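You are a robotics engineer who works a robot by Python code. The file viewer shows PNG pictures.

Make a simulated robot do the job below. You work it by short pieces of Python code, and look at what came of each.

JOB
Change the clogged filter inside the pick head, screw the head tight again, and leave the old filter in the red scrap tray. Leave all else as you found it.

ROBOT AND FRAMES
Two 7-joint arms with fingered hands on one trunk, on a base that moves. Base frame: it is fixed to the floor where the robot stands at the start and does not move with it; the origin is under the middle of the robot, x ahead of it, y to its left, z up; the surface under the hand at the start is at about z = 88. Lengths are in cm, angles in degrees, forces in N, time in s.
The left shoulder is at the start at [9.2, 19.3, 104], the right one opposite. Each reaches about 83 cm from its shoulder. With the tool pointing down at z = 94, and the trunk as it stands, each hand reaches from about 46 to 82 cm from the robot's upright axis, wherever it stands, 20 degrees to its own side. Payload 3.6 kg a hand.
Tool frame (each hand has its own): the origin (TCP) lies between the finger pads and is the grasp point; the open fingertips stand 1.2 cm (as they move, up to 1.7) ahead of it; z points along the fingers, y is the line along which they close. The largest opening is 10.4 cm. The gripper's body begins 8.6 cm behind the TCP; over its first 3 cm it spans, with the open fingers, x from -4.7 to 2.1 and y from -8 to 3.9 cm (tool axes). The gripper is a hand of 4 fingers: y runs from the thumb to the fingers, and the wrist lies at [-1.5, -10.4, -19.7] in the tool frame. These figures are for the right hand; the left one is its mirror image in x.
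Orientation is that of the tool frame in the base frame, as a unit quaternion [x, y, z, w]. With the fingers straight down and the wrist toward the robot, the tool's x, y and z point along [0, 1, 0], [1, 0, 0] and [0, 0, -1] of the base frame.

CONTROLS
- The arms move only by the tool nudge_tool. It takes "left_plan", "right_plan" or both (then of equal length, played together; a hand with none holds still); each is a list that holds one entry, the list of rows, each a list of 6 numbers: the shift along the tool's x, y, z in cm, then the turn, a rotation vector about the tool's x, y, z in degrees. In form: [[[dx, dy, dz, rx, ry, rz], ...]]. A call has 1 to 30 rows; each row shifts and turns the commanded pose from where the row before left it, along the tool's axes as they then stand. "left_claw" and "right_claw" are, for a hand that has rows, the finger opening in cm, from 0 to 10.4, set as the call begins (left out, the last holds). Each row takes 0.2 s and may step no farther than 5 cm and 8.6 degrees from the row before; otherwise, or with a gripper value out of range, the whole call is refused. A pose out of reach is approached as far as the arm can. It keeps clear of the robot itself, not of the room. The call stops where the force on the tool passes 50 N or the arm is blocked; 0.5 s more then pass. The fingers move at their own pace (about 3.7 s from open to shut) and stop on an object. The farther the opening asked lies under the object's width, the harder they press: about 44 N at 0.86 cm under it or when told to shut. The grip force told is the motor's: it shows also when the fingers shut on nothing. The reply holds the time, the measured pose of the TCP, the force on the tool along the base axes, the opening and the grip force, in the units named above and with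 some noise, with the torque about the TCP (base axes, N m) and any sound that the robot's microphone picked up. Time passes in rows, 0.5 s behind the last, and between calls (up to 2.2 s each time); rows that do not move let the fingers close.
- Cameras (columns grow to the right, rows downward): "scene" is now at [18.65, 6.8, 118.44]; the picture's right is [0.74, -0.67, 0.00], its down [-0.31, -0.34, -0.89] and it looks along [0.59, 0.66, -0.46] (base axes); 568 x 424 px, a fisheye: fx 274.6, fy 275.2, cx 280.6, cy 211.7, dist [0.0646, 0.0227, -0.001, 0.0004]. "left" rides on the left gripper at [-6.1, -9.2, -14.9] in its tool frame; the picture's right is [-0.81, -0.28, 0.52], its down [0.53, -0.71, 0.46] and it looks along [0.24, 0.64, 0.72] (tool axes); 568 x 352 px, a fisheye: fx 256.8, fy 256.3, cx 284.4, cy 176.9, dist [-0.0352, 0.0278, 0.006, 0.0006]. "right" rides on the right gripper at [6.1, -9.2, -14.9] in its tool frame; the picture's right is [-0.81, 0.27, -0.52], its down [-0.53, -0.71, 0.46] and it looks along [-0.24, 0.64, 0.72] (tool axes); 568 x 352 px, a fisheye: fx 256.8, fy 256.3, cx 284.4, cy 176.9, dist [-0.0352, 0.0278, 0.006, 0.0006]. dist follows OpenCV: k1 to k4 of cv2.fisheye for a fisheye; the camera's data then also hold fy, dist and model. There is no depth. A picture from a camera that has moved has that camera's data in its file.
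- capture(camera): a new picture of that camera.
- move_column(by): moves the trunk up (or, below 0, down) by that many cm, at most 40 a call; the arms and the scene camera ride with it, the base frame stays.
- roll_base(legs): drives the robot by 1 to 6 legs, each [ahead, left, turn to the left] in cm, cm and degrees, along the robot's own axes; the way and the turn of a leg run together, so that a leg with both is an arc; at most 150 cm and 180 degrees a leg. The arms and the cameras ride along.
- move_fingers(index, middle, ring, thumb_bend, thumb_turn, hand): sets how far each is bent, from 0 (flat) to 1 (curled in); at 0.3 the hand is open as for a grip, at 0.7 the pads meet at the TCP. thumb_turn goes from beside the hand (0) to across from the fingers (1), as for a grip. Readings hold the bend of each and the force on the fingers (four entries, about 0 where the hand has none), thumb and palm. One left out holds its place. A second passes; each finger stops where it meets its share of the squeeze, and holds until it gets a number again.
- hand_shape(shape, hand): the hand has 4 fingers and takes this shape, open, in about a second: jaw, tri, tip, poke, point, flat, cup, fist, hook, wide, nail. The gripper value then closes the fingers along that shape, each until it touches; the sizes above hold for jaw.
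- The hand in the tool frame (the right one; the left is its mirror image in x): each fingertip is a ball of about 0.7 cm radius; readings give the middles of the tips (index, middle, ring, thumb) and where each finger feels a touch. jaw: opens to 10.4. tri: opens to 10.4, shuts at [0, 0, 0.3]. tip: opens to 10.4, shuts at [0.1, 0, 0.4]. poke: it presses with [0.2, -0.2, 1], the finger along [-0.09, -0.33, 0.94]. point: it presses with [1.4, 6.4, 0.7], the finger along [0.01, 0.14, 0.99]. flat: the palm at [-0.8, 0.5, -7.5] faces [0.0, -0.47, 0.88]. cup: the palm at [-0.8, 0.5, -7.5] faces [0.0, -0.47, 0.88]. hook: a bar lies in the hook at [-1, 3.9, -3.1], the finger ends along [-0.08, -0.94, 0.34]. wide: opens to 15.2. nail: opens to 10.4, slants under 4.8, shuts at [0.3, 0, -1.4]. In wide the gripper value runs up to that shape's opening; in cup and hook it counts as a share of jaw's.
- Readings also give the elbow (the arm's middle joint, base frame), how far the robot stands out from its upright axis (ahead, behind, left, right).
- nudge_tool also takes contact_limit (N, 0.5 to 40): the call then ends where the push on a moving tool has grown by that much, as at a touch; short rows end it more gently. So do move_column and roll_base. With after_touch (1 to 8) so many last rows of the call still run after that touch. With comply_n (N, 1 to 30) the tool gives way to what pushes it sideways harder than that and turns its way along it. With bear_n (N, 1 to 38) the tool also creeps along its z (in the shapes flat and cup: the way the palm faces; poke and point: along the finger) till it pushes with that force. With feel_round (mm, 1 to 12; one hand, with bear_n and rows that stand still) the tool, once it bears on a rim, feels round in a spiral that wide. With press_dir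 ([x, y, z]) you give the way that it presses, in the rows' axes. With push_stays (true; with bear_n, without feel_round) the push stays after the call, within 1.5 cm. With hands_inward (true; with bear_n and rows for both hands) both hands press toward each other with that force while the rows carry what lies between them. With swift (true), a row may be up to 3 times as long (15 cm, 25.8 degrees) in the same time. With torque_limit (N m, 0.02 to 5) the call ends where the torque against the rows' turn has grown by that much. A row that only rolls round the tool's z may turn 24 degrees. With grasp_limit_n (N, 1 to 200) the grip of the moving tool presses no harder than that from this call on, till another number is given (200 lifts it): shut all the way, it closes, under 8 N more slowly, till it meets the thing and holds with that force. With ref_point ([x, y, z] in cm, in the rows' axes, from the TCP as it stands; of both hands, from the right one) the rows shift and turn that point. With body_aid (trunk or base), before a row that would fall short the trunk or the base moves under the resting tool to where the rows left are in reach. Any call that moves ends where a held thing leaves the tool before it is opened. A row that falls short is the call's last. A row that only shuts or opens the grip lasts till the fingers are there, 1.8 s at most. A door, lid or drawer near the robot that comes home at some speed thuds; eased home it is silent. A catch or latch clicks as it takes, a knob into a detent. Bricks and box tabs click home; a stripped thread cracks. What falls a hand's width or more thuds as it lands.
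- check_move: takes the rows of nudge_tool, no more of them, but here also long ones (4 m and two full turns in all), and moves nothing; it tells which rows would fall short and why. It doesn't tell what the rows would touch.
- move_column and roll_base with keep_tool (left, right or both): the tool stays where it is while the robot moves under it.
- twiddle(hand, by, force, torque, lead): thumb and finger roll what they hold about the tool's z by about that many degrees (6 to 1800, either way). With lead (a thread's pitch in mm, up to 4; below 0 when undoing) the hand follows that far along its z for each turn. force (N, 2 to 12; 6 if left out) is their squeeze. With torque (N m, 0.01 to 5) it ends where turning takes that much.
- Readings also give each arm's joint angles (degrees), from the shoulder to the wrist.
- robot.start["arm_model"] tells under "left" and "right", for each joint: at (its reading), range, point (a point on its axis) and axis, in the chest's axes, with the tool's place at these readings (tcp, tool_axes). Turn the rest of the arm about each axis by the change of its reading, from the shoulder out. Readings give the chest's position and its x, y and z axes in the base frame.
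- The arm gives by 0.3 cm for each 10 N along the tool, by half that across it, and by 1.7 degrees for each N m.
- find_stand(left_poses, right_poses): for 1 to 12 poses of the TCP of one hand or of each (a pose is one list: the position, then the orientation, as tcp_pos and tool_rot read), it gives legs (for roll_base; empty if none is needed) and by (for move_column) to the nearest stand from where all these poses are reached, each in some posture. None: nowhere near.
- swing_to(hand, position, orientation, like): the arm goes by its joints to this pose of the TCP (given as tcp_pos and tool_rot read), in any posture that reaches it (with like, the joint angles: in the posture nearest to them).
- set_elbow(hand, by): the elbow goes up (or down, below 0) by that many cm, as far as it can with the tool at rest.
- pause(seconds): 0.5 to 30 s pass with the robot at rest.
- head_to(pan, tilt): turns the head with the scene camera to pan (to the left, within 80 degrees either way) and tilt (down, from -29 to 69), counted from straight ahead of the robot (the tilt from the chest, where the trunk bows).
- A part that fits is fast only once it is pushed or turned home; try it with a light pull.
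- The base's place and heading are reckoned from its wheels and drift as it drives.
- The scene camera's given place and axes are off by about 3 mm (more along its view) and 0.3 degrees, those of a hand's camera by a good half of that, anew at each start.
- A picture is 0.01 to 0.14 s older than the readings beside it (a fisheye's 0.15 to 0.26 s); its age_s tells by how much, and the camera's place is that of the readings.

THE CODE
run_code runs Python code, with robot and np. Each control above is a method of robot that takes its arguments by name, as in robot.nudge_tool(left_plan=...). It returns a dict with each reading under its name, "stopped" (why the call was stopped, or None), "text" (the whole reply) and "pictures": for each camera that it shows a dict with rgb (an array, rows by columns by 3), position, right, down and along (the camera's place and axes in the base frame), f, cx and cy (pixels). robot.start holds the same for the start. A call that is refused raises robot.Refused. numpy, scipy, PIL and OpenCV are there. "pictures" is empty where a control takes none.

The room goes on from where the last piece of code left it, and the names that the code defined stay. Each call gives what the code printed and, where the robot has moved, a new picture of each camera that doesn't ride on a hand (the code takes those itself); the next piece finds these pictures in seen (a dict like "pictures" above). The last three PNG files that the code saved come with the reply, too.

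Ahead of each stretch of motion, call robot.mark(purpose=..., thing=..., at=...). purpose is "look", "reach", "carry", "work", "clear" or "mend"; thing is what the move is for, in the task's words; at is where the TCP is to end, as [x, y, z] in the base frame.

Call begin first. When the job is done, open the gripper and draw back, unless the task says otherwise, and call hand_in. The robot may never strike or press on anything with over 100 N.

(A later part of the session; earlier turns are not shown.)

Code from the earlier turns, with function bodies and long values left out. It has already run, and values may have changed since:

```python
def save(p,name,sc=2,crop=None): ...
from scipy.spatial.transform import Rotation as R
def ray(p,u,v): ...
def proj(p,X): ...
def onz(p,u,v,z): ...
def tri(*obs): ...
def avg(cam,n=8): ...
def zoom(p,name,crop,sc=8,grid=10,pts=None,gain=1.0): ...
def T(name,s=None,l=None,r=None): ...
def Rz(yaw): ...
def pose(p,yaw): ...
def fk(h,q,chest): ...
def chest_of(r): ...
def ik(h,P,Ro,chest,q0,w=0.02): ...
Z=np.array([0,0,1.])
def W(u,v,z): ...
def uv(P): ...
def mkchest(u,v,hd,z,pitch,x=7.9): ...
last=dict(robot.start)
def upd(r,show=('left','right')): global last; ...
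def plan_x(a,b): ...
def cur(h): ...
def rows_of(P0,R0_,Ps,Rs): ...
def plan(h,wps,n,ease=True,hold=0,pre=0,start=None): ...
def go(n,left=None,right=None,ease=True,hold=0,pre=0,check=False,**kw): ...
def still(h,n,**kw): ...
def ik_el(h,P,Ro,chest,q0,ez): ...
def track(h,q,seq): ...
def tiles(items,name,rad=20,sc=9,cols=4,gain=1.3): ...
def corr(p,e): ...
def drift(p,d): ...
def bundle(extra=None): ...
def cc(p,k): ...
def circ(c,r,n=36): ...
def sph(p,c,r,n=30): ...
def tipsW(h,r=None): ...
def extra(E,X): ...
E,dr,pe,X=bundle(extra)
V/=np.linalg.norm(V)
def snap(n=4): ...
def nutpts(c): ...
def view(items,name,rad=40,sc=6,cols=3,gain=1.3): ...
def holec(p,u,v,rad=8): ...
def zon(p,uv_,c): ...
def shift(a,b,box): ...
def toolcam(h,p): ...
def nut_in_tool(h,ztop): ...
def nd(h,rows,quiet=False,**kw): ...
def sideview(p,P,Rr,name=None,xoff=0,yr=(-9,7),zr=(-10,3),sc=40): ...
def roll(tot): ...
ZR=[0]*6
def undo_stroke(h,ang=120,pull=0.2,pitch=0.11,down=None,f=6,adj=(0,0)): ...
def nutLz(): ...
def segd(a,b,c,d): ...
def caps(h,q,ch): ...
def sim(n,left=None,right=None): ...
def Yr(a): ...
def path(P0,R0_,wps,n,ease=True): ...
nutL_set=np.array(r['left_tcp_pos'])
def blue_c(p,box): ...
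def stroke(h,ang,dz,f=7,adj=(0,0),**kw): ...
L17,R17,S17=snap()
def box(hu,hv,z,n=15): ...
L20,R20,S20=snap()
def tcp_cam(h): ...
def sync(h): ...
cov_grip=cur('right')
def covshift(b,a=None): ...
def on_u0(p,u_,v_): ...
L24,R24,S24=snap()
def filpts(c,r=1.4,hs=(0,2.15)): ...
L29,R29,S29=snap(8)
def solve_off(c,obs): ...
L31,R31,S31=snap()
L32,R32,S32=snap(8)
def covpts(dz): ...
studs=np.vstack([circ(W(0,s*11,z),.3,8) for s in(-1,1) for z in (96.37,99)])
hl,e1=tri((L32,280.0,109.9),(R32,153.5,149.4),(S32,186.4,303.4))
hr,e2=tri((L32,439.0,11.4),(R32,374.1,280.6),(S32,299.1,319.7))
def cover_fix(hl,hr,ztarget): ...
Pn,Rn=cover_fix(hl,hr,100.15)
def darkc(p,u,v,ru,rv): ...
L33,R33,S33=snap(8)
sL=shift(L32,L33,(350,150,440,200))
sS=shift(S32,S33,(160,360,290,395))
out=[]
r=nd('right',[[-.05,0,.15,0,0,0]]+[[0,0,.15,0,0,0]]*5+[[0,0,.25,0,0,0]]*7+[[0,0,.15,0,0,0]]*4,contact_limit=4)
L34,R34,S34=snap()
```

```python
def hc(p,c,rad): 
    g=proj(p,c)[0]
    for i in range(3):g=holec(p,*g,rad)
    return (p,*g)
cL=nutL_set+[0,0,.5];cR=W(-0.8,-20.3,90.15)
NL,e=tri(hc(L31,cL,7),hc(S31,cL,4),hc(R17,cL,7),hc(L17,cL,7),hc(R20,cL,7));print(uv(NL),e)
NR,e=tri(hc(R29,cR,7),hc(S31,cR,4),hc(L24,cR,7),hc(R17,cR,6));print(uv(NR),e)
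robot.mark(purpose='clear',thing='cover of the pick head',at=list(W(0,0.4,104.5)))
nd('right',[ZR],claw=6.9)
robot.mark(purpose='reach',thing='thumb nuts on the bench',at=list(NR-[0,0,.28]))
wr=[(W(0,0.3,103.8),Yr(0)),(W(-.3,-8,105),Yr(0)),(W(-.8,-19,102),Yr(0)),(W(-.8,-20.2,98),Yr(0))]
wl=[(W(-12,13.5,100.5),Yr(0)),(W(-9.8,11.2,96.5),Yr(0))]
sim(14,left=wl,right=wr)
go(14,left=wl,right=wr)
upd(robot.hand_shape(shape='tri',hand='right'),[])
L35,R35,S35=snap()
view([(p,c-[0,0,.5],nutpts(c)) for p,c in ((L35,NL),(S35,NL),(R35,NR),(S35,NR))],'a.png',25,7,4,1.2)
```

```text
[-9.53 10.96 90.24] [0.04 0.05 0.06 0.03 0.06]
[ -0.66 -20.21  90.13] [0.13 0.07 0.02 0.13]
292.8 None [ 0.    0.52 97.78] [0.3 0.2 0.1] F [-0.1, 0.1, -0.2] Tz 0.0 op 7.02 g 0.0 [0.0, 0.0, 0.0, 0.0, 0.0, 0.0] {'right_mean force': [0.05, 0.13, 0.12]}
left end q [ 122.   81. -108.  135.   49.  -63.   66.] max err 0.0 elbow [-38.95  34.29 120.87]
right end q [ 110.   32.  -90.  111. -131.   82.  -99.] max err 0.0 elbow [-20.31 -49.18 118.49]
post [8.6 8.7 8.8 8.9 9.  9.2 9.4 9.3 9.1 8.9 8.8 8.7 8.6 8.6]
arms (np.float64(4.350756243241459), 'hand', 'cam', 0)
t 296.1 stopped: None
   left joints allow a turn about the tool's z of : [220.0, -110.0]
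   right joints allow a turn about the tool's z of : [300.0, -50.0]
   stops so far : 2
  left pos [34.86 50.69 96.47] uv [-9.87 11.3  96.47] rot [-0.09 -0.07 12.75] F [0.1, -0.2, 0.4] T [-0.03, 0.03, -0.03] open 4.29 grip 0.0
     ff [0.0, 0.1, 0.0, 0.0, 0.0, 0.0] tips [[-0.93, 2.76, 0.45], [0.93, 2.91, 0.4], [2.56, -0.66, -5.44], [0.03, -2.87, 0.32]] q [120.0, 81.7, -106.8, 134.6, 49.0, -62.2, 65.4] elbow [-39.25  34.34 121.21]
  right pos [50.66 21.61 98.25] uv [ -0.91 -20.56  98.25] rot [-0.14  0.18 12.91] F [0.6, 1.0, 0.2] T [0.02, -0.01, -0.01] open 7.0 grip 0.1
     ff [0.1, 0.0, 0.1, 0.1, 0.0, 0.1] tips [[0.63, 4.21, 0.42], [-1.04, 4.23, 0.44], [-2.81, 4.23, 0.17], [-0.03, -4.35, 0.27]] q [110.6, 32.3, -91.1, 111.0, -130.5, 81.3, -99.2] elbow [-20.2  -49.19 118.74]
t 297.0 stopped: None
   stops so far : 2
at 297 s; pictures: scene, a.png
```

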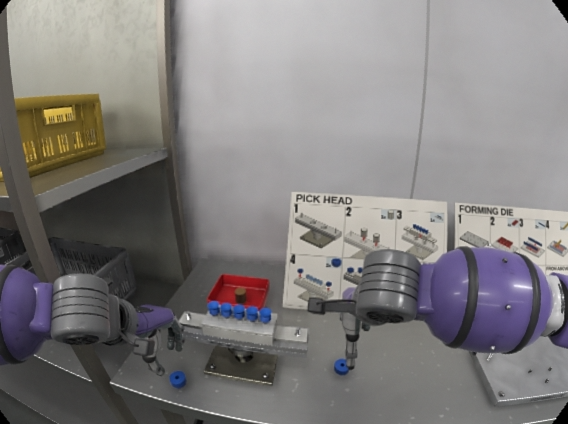

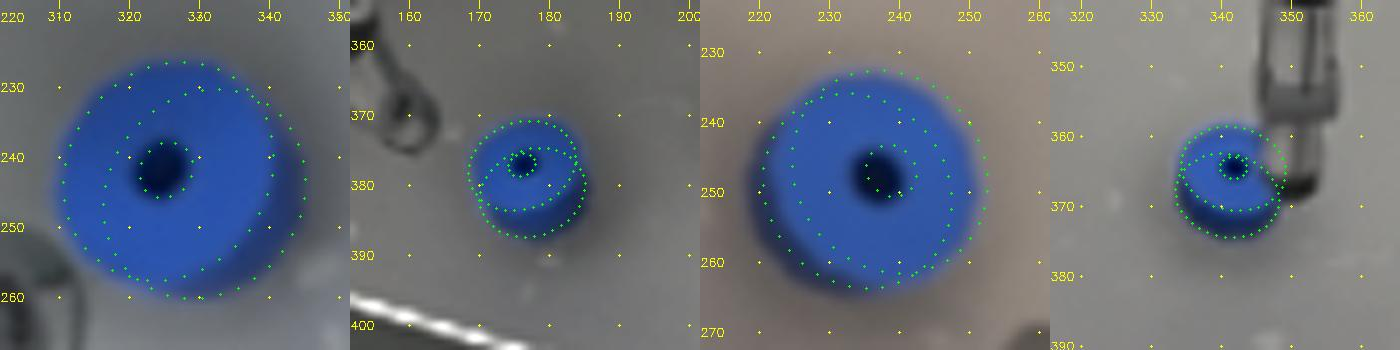

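```python
def fuse(h):
    P,Rr=tcp_cam(h);P2,R2=cur(h);last[h+'_tcp_pos']=list((P+P2)/2);last[h+'_tool_rot']=list(R.concatenate([Rr,R2]).mean().as_quat())
fuse('left');fuse('right')
go(10,left=[(W(-9.55,11.0,92.5),Yr(0)),(W(-9.55,11.0,89.9),Yr(0))],right=[(W(-.75,-20.15,93),Yr(0)),(W(-.75,-20.15,89.9),Yr(0))],left_claw=4.2,right_claw=4.2,hold=1)
print(nut_in_tool('left',-.3),nut_in_tool('right',-.3))
L36,R36,S36=snap()
view([(p,c-[0,0,.5],nutpts(c)) for p,c in ((L36,NL),(S36,NL),(R36,NR),(S36,NR),(L36,NR))],'a.png',32,7,3,1.4)
```

```text
t 299.6 stopped: None
   left joints allow a turn about the tool's z of : [220.0, -110.0]
   right joints allow a turn about the tool's z of : [140.0, -50.0]
   stops so far : 2
  left pos [35.18 50.28 89.89] uv [-9.65 10.83 89.89] rot [-0.09 -0.07 12.75] F [-0.4, -0.4, 0.6] T [-0.01, -0.01, 0.01] open 4.29 grip 0.1
     ff [0.0, 0.1, 0.0, 0.0, 0.0, 0.0] tips [[-0.93, 2.76, 0.45], [0.93, 2.91, 0.4], [2.56, -0.66, -5.44], [0.03, -2.87, 0.32]] q [110.0, 77.6, -110.1, 130.5, 35.4, -56.1, 73.8] elbow [-37.23  33.63 119.05]
  right pos [50.99 22.25 89.75] uv [ -0.45 -20.01  89.75] rot [-0.23  0.11 12.91] F [0.4, -0.3, -0.3] T [-0.02, 0.01, -0.02] open 4.15 grip 0.1
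     ff [0.0, 0.0, 0.0, 0.1, 0.0, 0.0] tips [[0.91, 2.88, 0.45], [-0.95, 2.81, 0.44], [-2.54, -0.72, -5.45], [0.0, -2.87, 0.23]] q [102.2, 30.4, -96.2, 106.1, -140.9, 74.8, -96.1] elbow [-20.52 -48.35 114.48]
(array([285.86, 224.25]), array([ 0.09, -0.06, -0.3 ])) (array([282.32, 227.58]), array([-0.3 , -0.15, -0.3 ]))
at 300 s; pictures: scene, a.png
```

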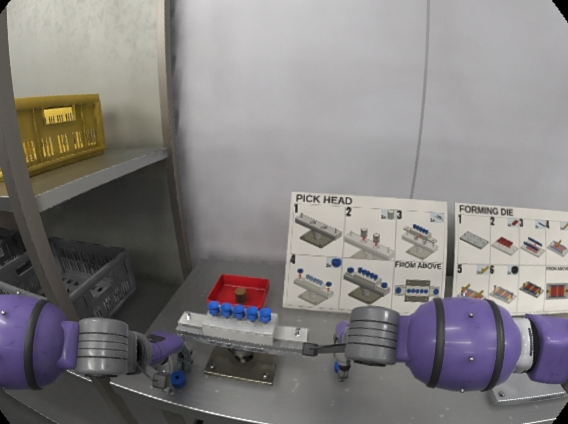

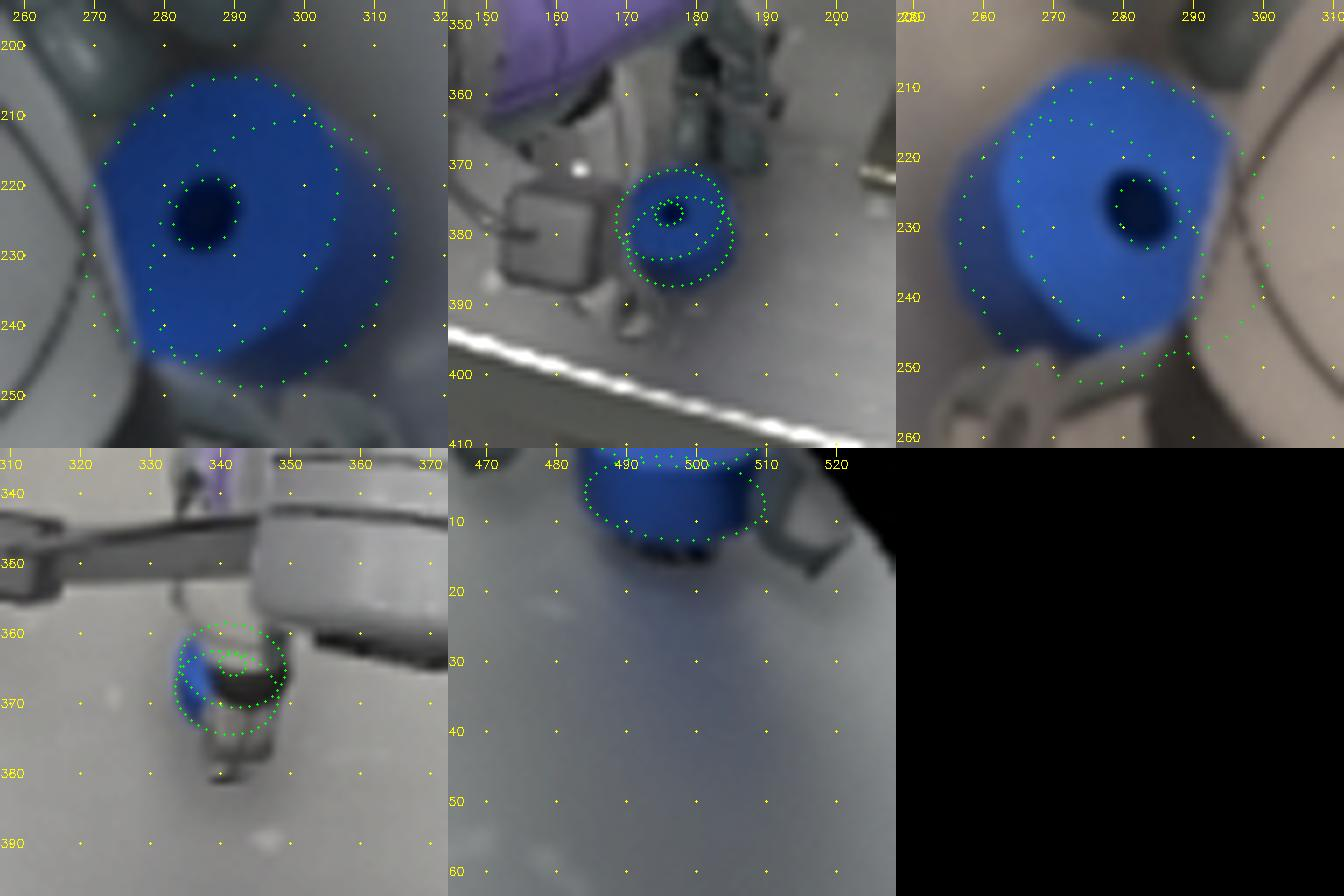

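```python
r=upd(robot.nudge_tool(left_plan=[[[.08,-.08,0,0,0,0]]+[ZR]*7],right_plan=[[[-.22,-.27,-.05,0,0,0]]+[ZR]*7],left_claw=1.8,right_claw=1.8,grasp_limit_n=9))
print(nut_in_tool('left',-.3),nut_in_tool('right',-.3))
L37,R37,S37=snap()
wl=[(W(-9.6,11,96),Yr(0)),(W(-8,11,101.5),Yr(0)),(W(-2.5,11,102.8),Yr(0)),(W(-0.05,11,101.6),Yr(0))]
wr=[(W(-.7,-20.2,96),Yr(0)),(W(-.6,-18.5,101.5),Yr(0)),(W(-.2,-13.5,102.8),Yr(0)),(W(-0.05,-11,101.6),Yr(0))]
sim(16,left=wl,right=wr)
tiles([(L37,288,222),(R37,278,222)],'a.png',40,7,2,1.5)
```

```text
t 301.7 stopped: None
   left_mean force : [-0.01, 0.0, 0.06]
   left_touch : [[-0.51, 1.47, 0.37], [0.94, 1.47, 0.3], None, [0.12, -1.43, 0.34]]
   right_mean force : [0.21, -0.02, -0.01]
   right_touch : [[0.63, 1.6, 0.36], [-0.73, 1.46, 0.41], None, [-0.12, -1.4, 0.3]]
   left joints allow a turn about the tool's z of : [220.0, -110.0]
   right joints allow a turn about the tool's z of : [150.0, -50.0]
   stops so far : 2
  left pos [35.2 50.5 90. ] uv [-9.58 11.04 90.  ] rot [-0.09 -0.07 12.75] F [0.4, 0.6, 0.1] T [0.02, -0.03, -0.02] open 2.6 grip 8.6
     ff [3.2, 4.0, 0.1, 0.1, 7.6, 0.0] tips [[-0.86, 1.89, 0.35], [0.88, 1.96, 0.29], [2.53, -0.5, -6.48], [0.05, -1.89, 0.34]] q [110.1, 77.9, -110.0, 130.6, 35.7, -56.0, 73.5] elbow [-37.4   33.74 119.26]
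  right pos [50.72 21.83 89.91] uv [ -0.81 -20.36  89.91] rot [-0.14  0.18 12.91] F [0.0, -0.3, -0.9] T [-0.01, -0.03, 0.0] open 2.57 grip 9.1
     ff [3.5, 4.6, 0.1, 0.1, 7.3, 0.1] tips [[0.85, 2.01, 0.45], [-0.83, 2.02, 0.38], [-2.48, -0.57, -6.46], [-0.04, -1.9, 0.21]] q [102.3, 31.0, -96.2, 107.1, -141.0, 75.1, -95.8] elbow [-20.64 -48.49 114.67]
(array([286.09, 223.45]), array([ 0.06, -0.01, -0.3 ])) (array([282.22, 221.04]), array([-0.13,  0.33, -0.3 ]))
left end q [ 124.   68. -100.  114.   63.  -63.   55.] max err 0.0 elbow [-32.23  31.57 122.62]
right end q [ 114.   15.  -89.   99. -127.   86.  -97.] max err 0.0 elbow [-17.17 -40.66 120.72]
post [8.3 8.3 8.4 8.4 8.5 8.5 8.3 7.9 7.5 6.7 5.7 4.7 4.1 3.6 3.3 3.1]
arms (np.float64(5.000737185068573), 'cam', 'cam', 15)
at 302 s; pictures: scene, a.png
```

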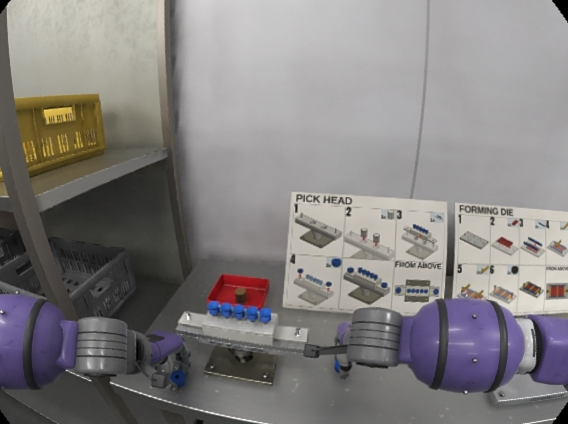

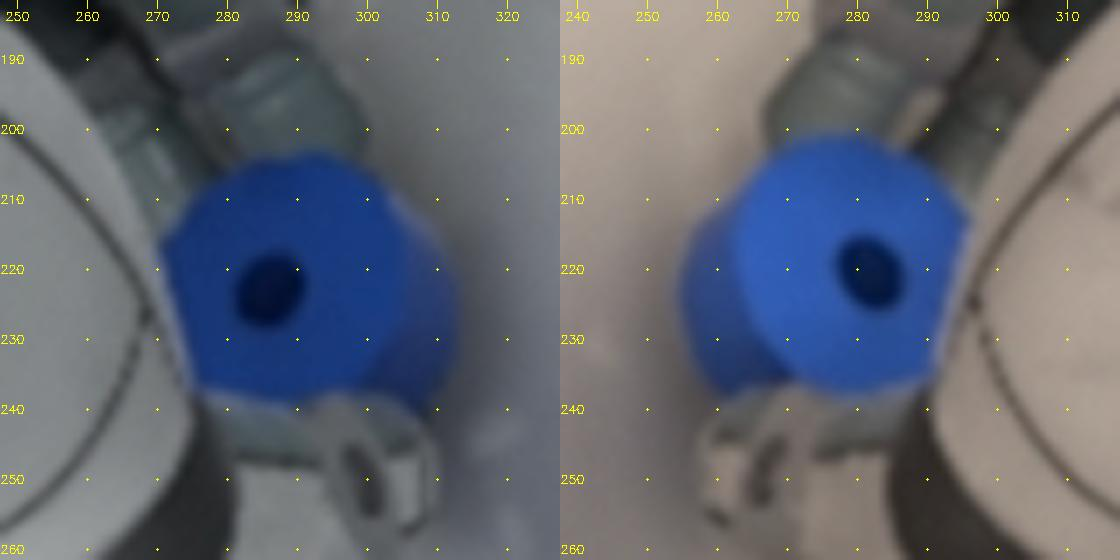

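```python
robot.mark(purpose='carry',thing='thumb nuts',at=list(W(0,-11,99.4)))
wl=[(W(-9.6,11,96),Yr(0)),(W(-8,11,101.5),Yr(3)),(W(-2.5,11,102.8),Yr(8)),(W(-0.08,11,101.55),Yr(10))]
wr=[(W(-.8,-20.3,96),Yr(10)),(W(-.6,-18.5,101.5),Yr(25)),(W(-.2,-13.5,102.8),Yr(39)),(W(-0.1,-11.1,101.5),Yr(44))]
fuse('left');fuse('right')
sim(18,left=wl,right=wr)
r=go(18,left=wl,right=wr,hold=2)
L38,R38,S38=snap(8)
print(nut_in_tool('left',-.3),nut_in_tool('right',-.3))
def nutfull(c): return np.vstack([nutpts(c),circ(np.array(c)-[0,0,2.2],.7,16)])
view([(p,W(0,s*11,99.8),np.vstack([nutfull(W(0,s*11,101.8)),studs])) for s in(1,-1) for p in (L38,R38,S38)],'a.png',38,7,3,1.3)
```

```text
left end q [ 123.   66. -100.  115.   59.  -70.   67.] max err 0.0 elbow [-31.19  30.98 122.75]
right end q [ 114.   25.  -89.   98. -109.   59. -148.] max err 0.0 elbow [-18.64 -45.74 120.72]
post [8.2 8.3 8.3 8.4 8.4 8.5 8.5 8.3 8.  7.7 7.1 6.3 5.5 4.9 4.5 4.1 3.9 3.7]
arms (np.float64(12.275070440538197), 'cam', 'cam', 17)
t 305.8 stopped: None
   left_mean force : [-0.29, -0.41, -0.55]
   left_touch : [[-0.5, 1.49, 0.39], [0.82, 1.55, 0.35], None, [0.02, -1.42, 0.26]]
   right_mean force : [-0.51, -0.13, -0.28]
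   right_touch : [[0.68, 1.38, 0.3], [-0.77, 1.32, 0.29], None, [-0.24, -1.4, 0.16]]
   left joints allow a turn about the tool's z of : [200.0, -130.0]
   right joints allow a turn about the tool's z of : [140.0, -10.0]
   stops so far : 2
  left pos [ 44.24  52.66 101.36] uv [ -0.29  11.14 101.36] rot [ 0.54 -0.19 22.84] F [0.4, 0.2, 0.5] T [-0.03, -0.01, 0.0] open 2.48 grip 9.3
     ff [3.1, 3.4, 0.0, 0.0, 6.5, 0.0] tips [[-0.86, 1.89, 0.35], [0.95, 1.97, 0.43], [2.47, -0.43, -6.68], [-0.06, -2.0, 0.35]] q [126.1, 65.7, -103.3, 116.1, 58.5, -69.6, 68.5] elbow [-31.05  30.82 123.41]
  right pos [ 49.27  30.96 101.53] uv [ -0.2  -11.13 101.53] rot [-0.22 -0.07 56.54] F [-0.1, -0.6, 0.2] T [-0.03, 0.0, 0.02] open 2.74 grip 9.2
     ff [2.9, 4.0, 0.1, 0.1, 7.1, 0.0] tips [[0.94, 1.95, 0.3], [-0.88, 1.92, 0.28], [-2.49, -0.42, -6.69], [-0.12, -2.0, 0.26]] q [113.6, 25.4, -88.0, 98.3, -109.9, 59.4, -147.1] elbow [-18.89 -45.91 120.72]
(array([286.52, 223.67]), array([ 0.03, -0.05, -0.3 ])) (array([282.41, 221.47]), array([-0.15,  0.3 , -0.3 ]))
at 306 s; pictures: scene, a.png
```

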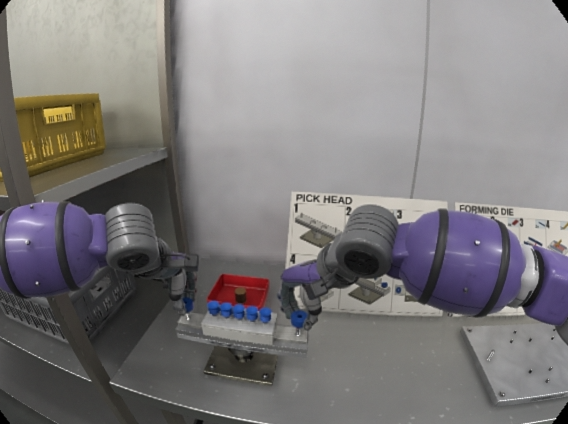

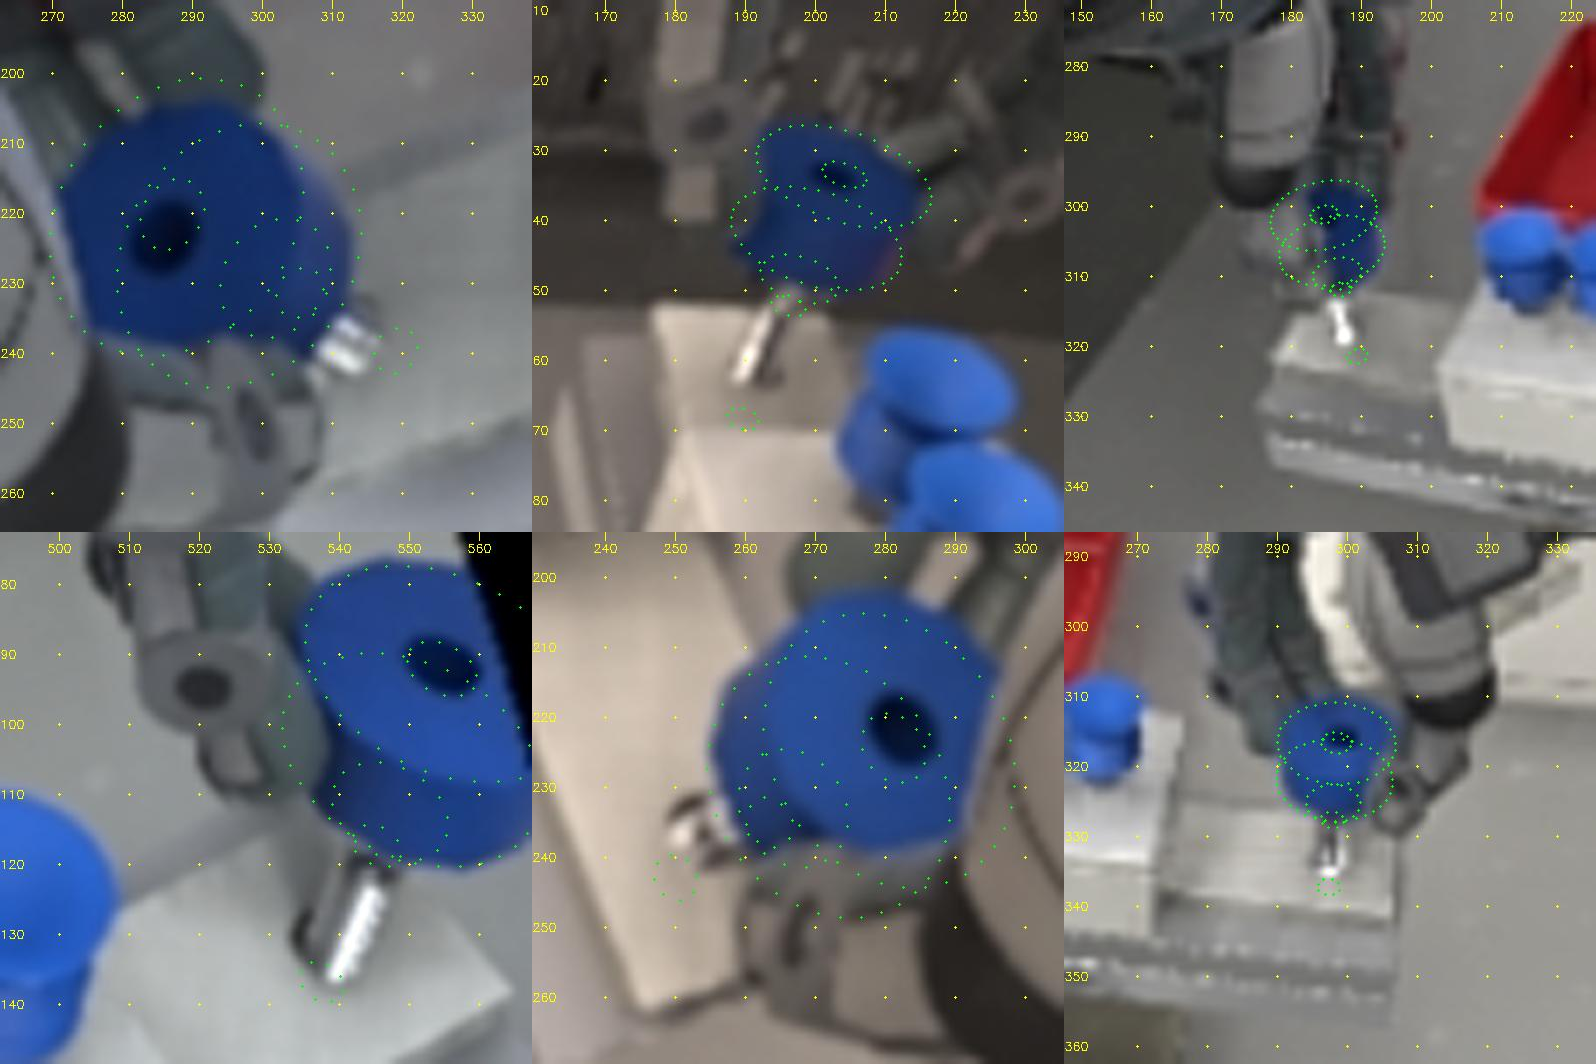

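```python
def studline(p,s):
    c=W(0,s*11,0);d=(c-p['position'])*[1,1,0];d/=np.linalg.norm(d);n=np.cross(d,Z)
    return np.vstack([[c+z*Z+k*.35*n for z in np.arange(97.25,99.01,.25) for k in(-1,0,1)],circ(W(0,s*11,97.25),.35,12),circ(W(0,s*11,101.8),.38,16)])
view([(p,W(0,s*11,99.3),studline(p,s)) for s in(1,-1) for p in (L38,R38)],'a.png',30,12,2,1.5)
view([(p,W(0,s*11,99.3),studline(p,s)) for s in(1,-1) for p in (S38,)],'b.png',16,18,2,1.5)
it=[(p,X[k],X[k][None]) for p in(L38,R38) for k in('barNL','barNR','plL','plR','card','speck')]
view(it,'c.png',12,10,6,1.1)
```

```text
at 306 s; pictures: a.png, b.png, c.png
```

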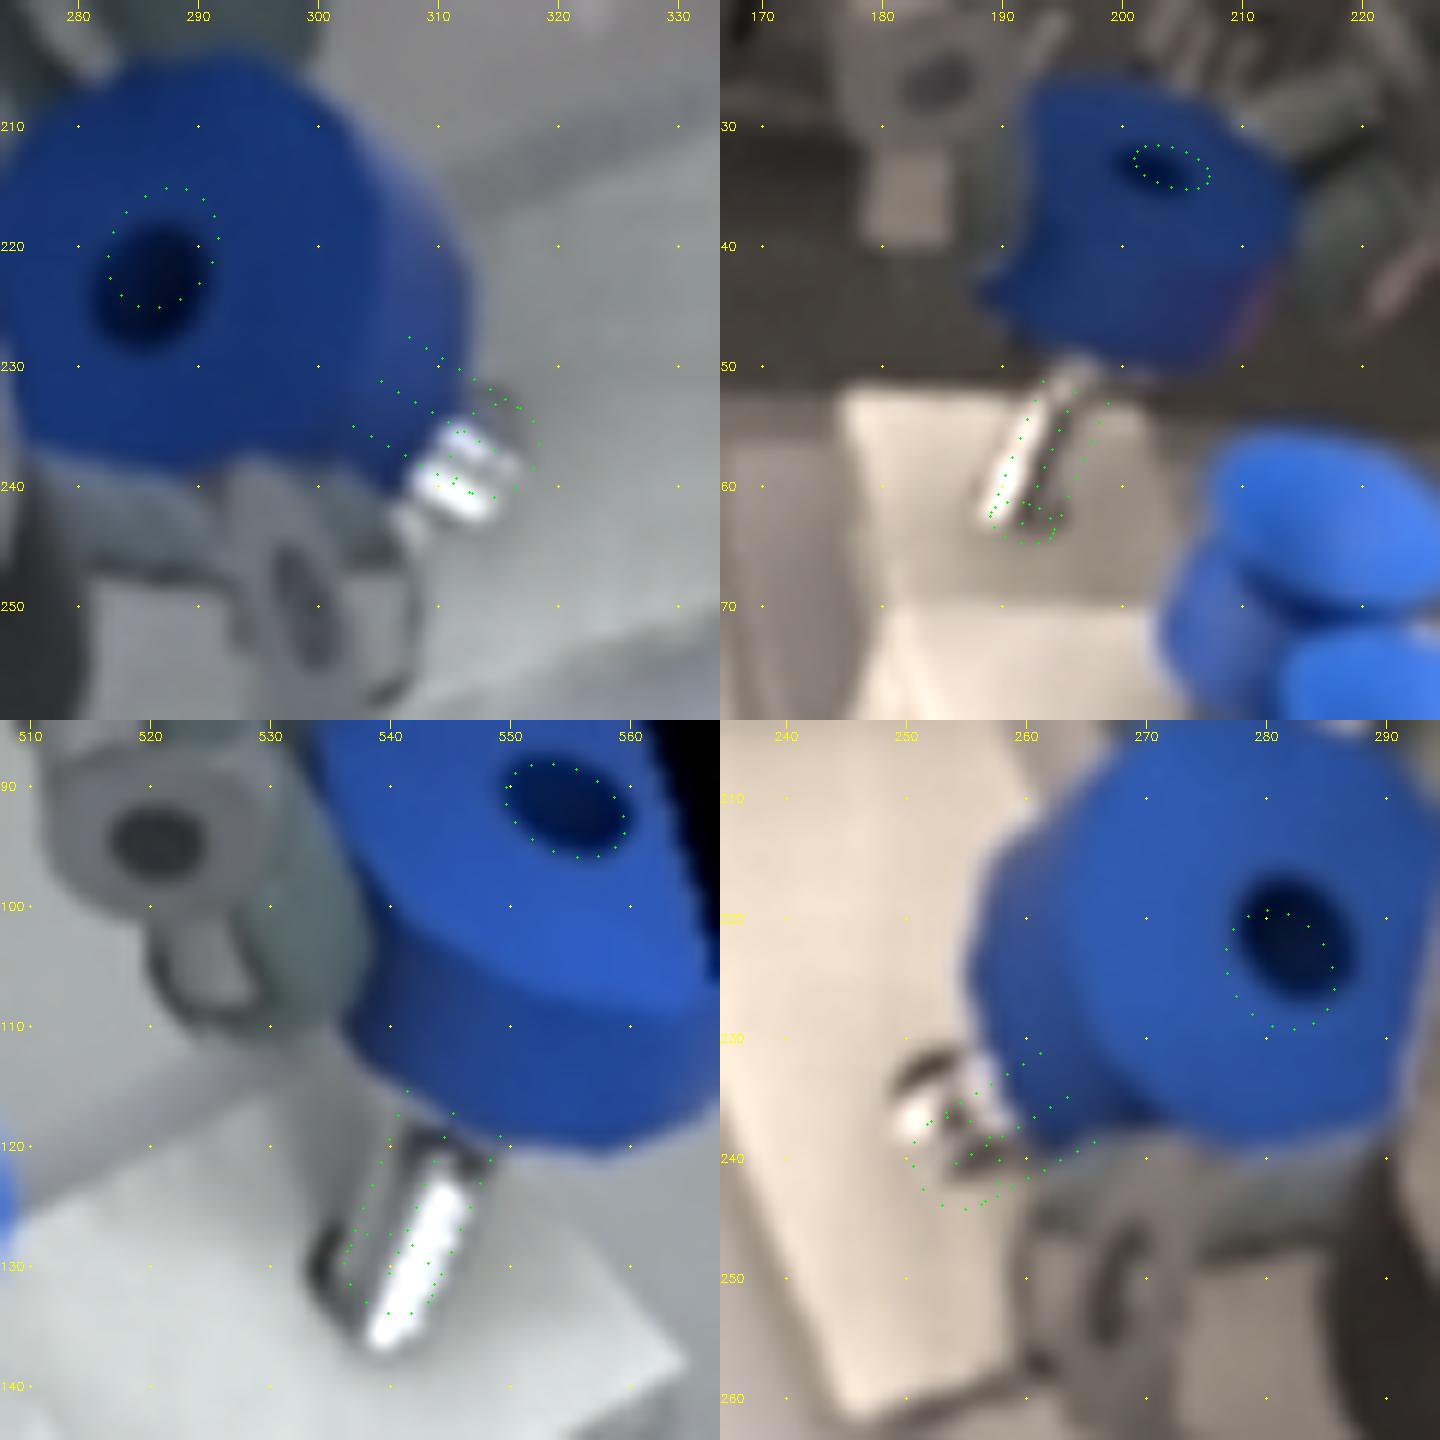

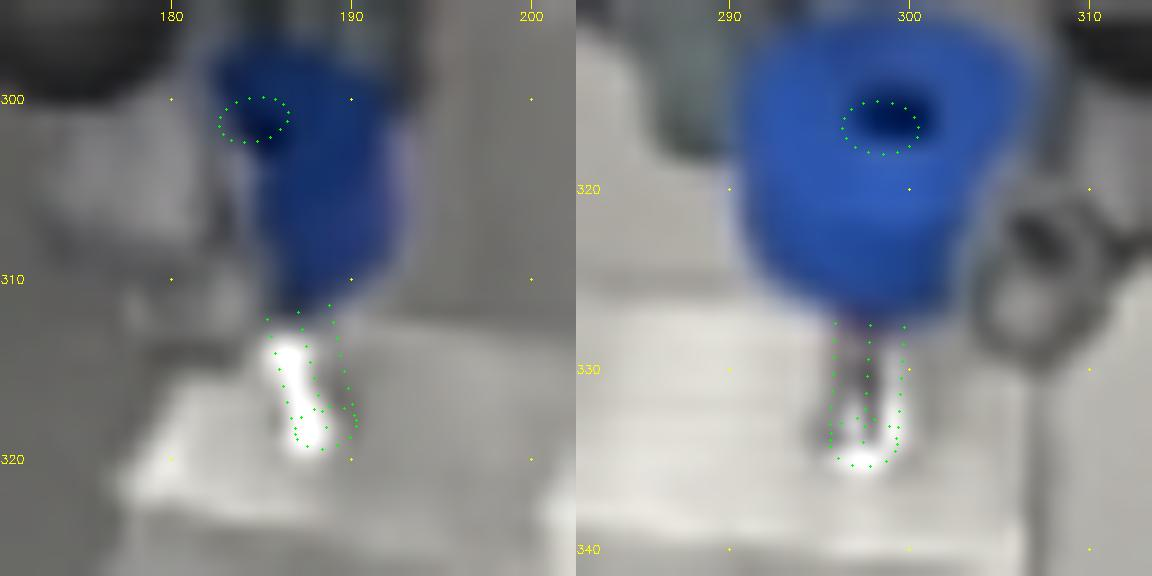

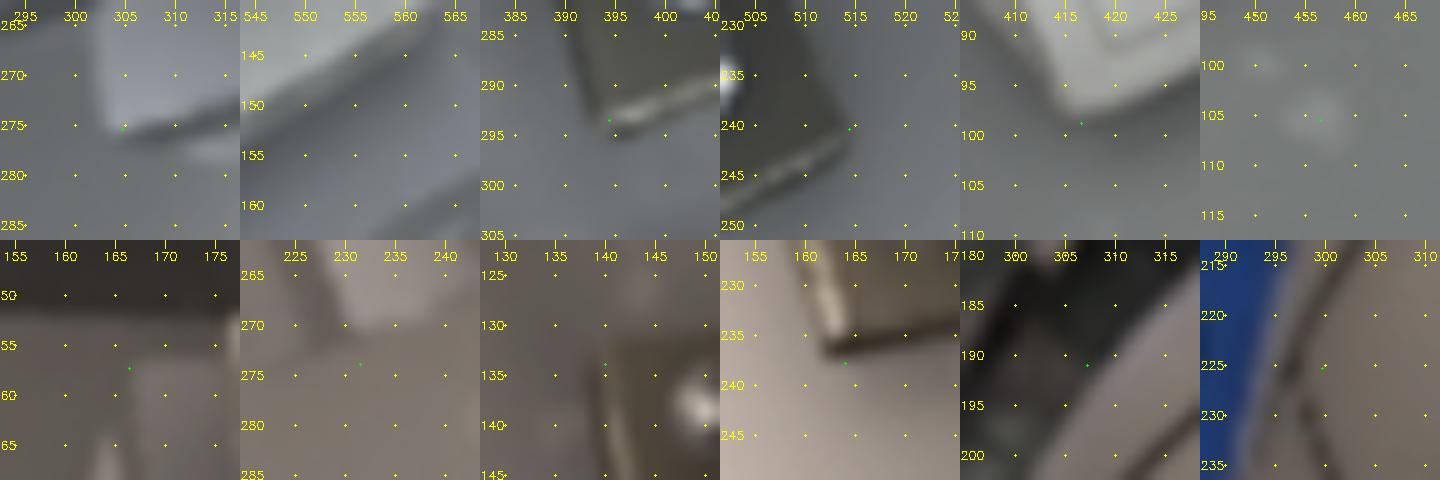

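```python
tl_,e=solve_off(W(0,11,101.8),[(L38,(.4,2.2)),(R38,(-.8,1.2)),(S38,(.2,.9))]);print(uv(tl_),e)
tr2,e=solve_off(W(0,-11,101.8),[(L38,(.1,-.7)),(R38,(2.2,.2)),(S38,(.8,-.5))]);print(uv(tr2),e)
dl=cur('left')[1].inv().apply(W(0,11,101.45)-tl_);dr_=cur('right')[1].inv().apply(W(0,-11,101.45)-tr2);print(dl,dr_)
r=upd(robot.nudge_tool(left_plan=[[list(map(float,dl/2))+[0,0,0]]*2+[ZR]*2],right_plan=[[list(map(float,dr_/2))+[0,0,0]]*2+[ZR]*2]))
L39,R39,S39=snap(8)
def studline(p,s,zt=101.45):
    c=W(0,s*11,0);d=(c-p['position'])*[1,1,0];d/=np.linalg.norm(d);n=np.cross(d,Z)
    return np.vstack([[c+z*Z+k*.35*n for z in np.arange(97.25,99.01,.25) for k in(-1,0,1)],circ(W(0,s*11,97.25),.35,12),circ(W(0,s*11,zt),.38,16)])
view([(p,W(0,s*11,99.3),studline(p,s)) for s in(1,-1) for p in (L39,R39)],'a.png',30,12,2,1.5)
view([(p,W(0,s*11,99.3),studline(p,s)) for s in(1,-1) for p in (S39,)],'b.png',16,18,2,1.5)
```

```text
[ -0.02  11.11 101.55] [ 0.12 -0.33 -0.31 -0.01 -0.53  0.05]
[  0.09 -11.07 101.82] [-0.22 -0.72 -0.66  0.31 -0.33  0.09]
[-0.12 -0.    0.1 ] [ 0.12 -0.01  0.37]
t 306.7 stopped: None
   left_mean force : [0.12, -0.25, -0.44]
   left_touch : [[-0.48, 1.48, 0.36], [0.79, 1.54, 0.4], None, [0.14, -1.37, 0.36]]
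   right_mean force : [0.12, -0.07, -0.12]
   right_touch : [[0.59, 1.32, 0.3], [-0.79, 1.4, 0.34], None, [-0.19, -1.37, 0.19]]
   left joints allow a turn about the tool's z of : [200.0, -130.0]
   right joints allow a turn about the tool's z of : [140.0, -10.0]
   stops so far : 2
  left pos [ 44.27  52.51 101.21] uv [ -0.29  10.99 101.21] rot [ 0.54 -0.19 22.84] F [0.1, 0.5, 0.0] T [-0.02, 0.02, -0.03] open 2.48 grip 9.0
     ff [3.0, 3.4, 0.1, 0.0, 6.6, 0.0] tips [[-0.86, 1.89, 0.35], [0.95, 1.97, 0.43], [2.47, -0.43, -6.68], [-0.06, -2.0, 0.35]] q [125.9, 65.5, -103.3, 115.9, 58.3, -69.5, 68.7] elbow [-30.8   31.24 123.33]
  right pos [ 49.28  30.97 101.11] uv [ -0.18 -11.12 101.11] rot [-0.19 -0.18 56.54] F [0.2, -1.1, 0.0] T [-0.01, -0.04, -0.03] open 2.74 grip 8.8
     ff [3.0, 4.0, 0.1, 0.0, 7.2, 0.1] tips [[0.94, 1.95, 0.3], [-0.88, 1.92, 0.28], [-2.49, -0.42, -6.69], [-0.12, -2.0, 0.26]] q [113.2, 25.4, -88.2, 98.3, -110.4, 59.1, -146.9] elbow [-18.74 -45.91 120.04]
at 307 s; pictures: scene, a.png, b.png
```

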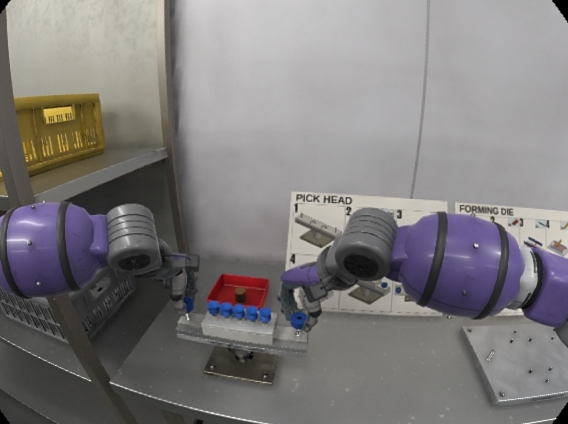

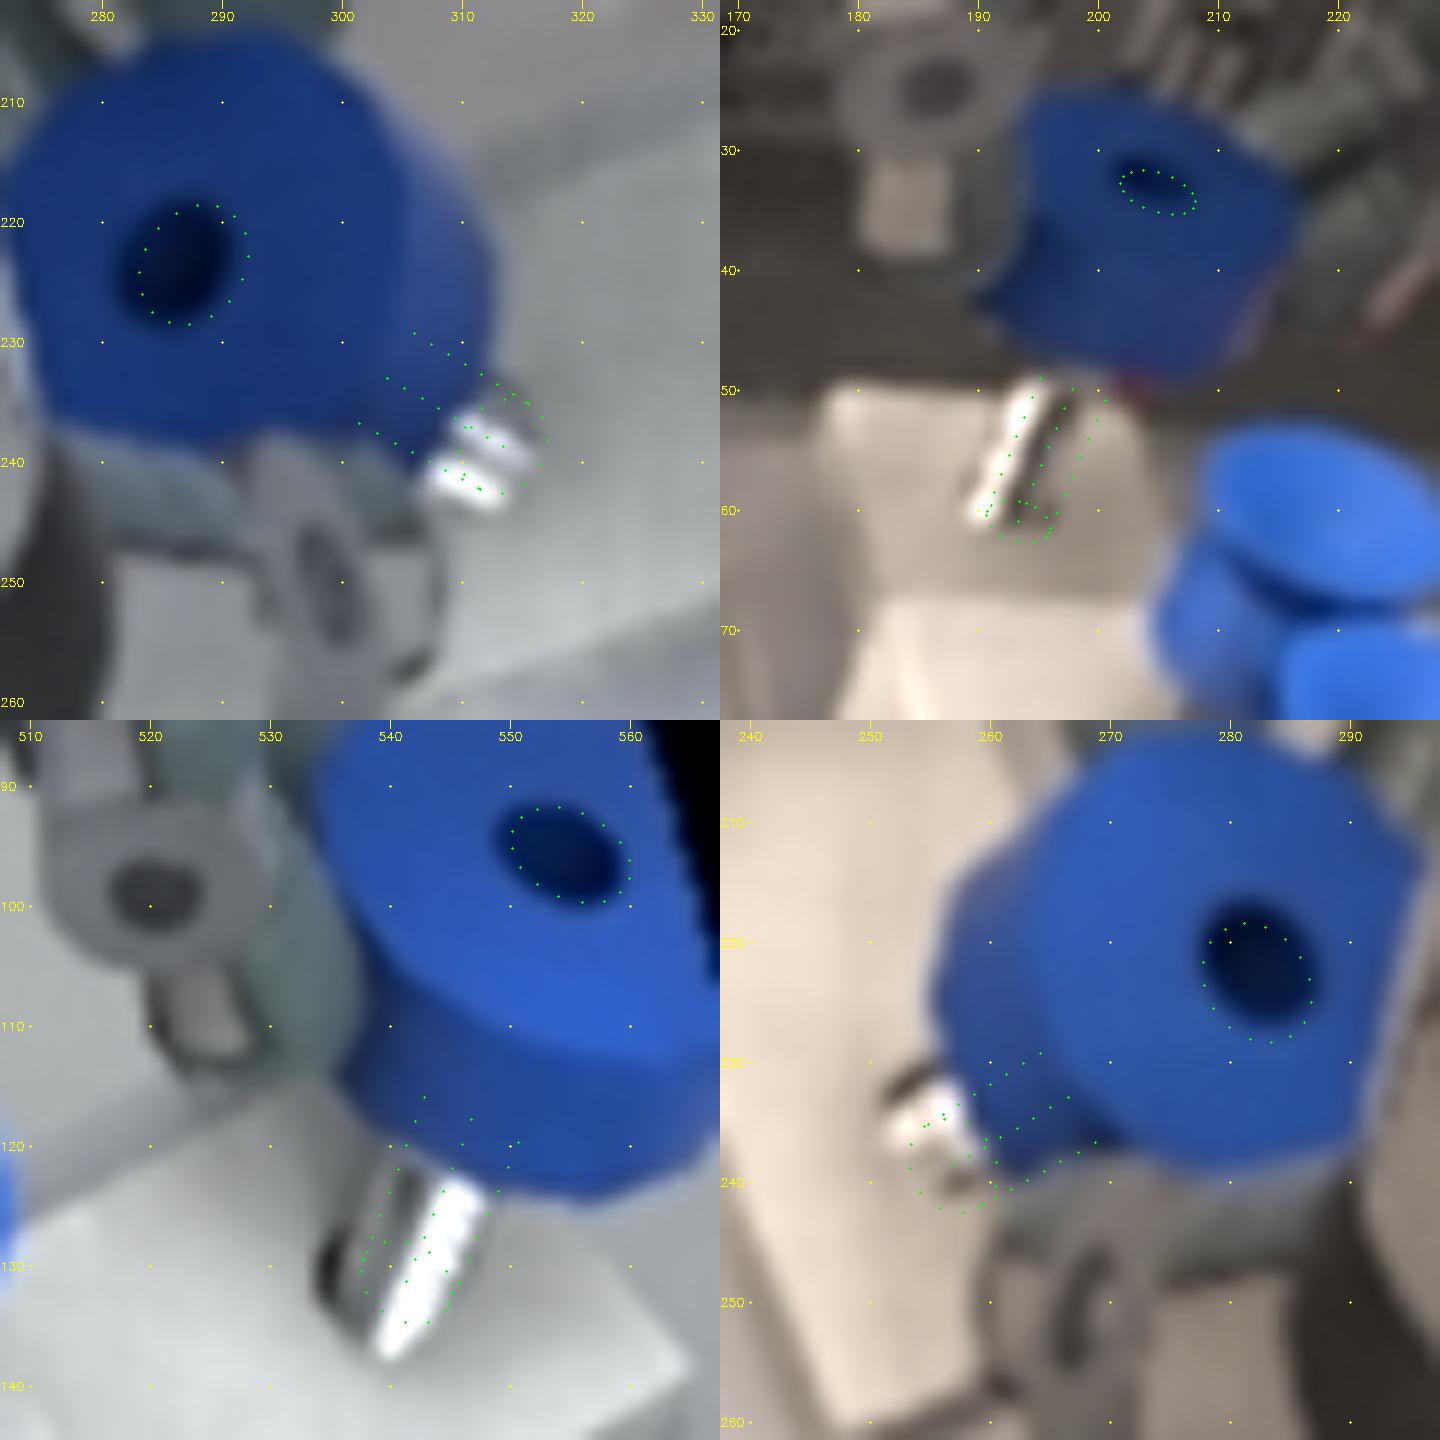

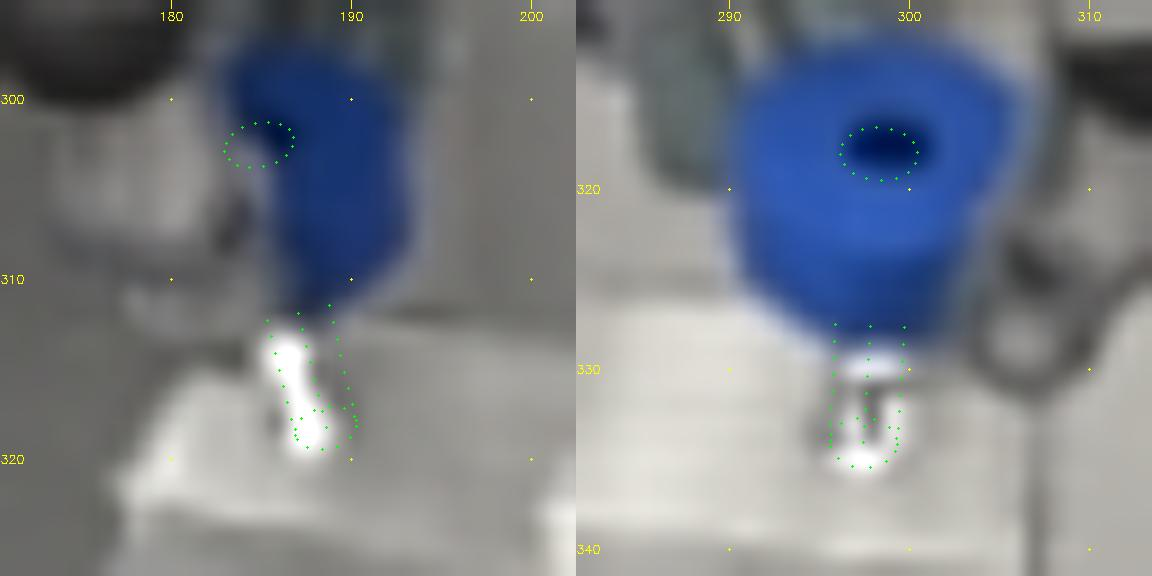

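```python
robot.mark(purpose='carry',thing='right thumb nut',at=list(W(0,-11,99.35)))
r=nd('right',[[0,0,.12,0,0,0]]*5+[[0,0,.2,0,0,0]]*4+[[0,0,.12,0,0,0]]*6,contact_limit=3)
print(nut_in_tool('right',-.3))
robot.mark(purpose='carry',thing='left thumb nut',at=list(W(0,11,99.45)))
r=nd('left',[[0.03,0,.12,0,0,0]]+[[0,0,.12,0,0,0]]*4+[[0,0,.2,0,0,0]]*4+[[0,0,.12,0,0,0]]*6,contact_limit=3)
print(nut_in_tool('left',-.3))
L40,R40,S40=snap()
view([(p,W(0,s*11,99),nutpts(W(0,s*11,99.72))) for s in(1,-1) for p in (L40,R40,S40)],'a.png',32,8,3,1.3)
```

```text
310.0 stopped in row 14 (right hand): the force on the tool changed by as much as was asked; the commanded pose now lies on the row's line, as far along as the tool got [ -0.26 -11.17  99.65] [-0.2  -0.11 43.72] F [-0.4, 1.1, 1.2] Tz 0.02 op 2.54 g 9.7 [3.8, 4.3, 0.0, 0.0, 7.1, 0.1] {'right_touch': [[0.66, 1.5, 0.27], [-0.72, 1.5, 0.29], None, [-0.1, -1.38, 0.28]], 'stopped in row 14 (right hand)': "the force on the tool changed by as much as was asked; the commanded pose now lies on the row's line, as far along as the tool got"}
(array([281.86, 220.32]), array([-0.08,  0.36, -0.3 ]))
313.2 stopped in row 13 (left hand): the force on the tool changed by as much as was asked; the commanded pose now lies on the row's line, as far along as the tool got [-0.27 11.03 99.7 ] [ 0.57 -0.07 10.03] F [1.8, -2.4, 0.8] Tz -0.01 op 2.5 g 9.1 [4.4, 3.7, 0.0, 0.0, 7.0, 0.0] {'left_touch': [[-0.51, 1.52, 0.36], [0.82, 1.45, 0.42], None, [0.01, -1.38, 0.29]], 'stopped in row 13 (left hand)': "the force on the tool changed by as much as was asked; the commanded pose now lies on the row's line, as far along as the tool got"}
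(array([286.6 , 223.77]), array([ 0.03, -0.06, -0.3 ]))
at 313 s; pictures: scene, a.png
```

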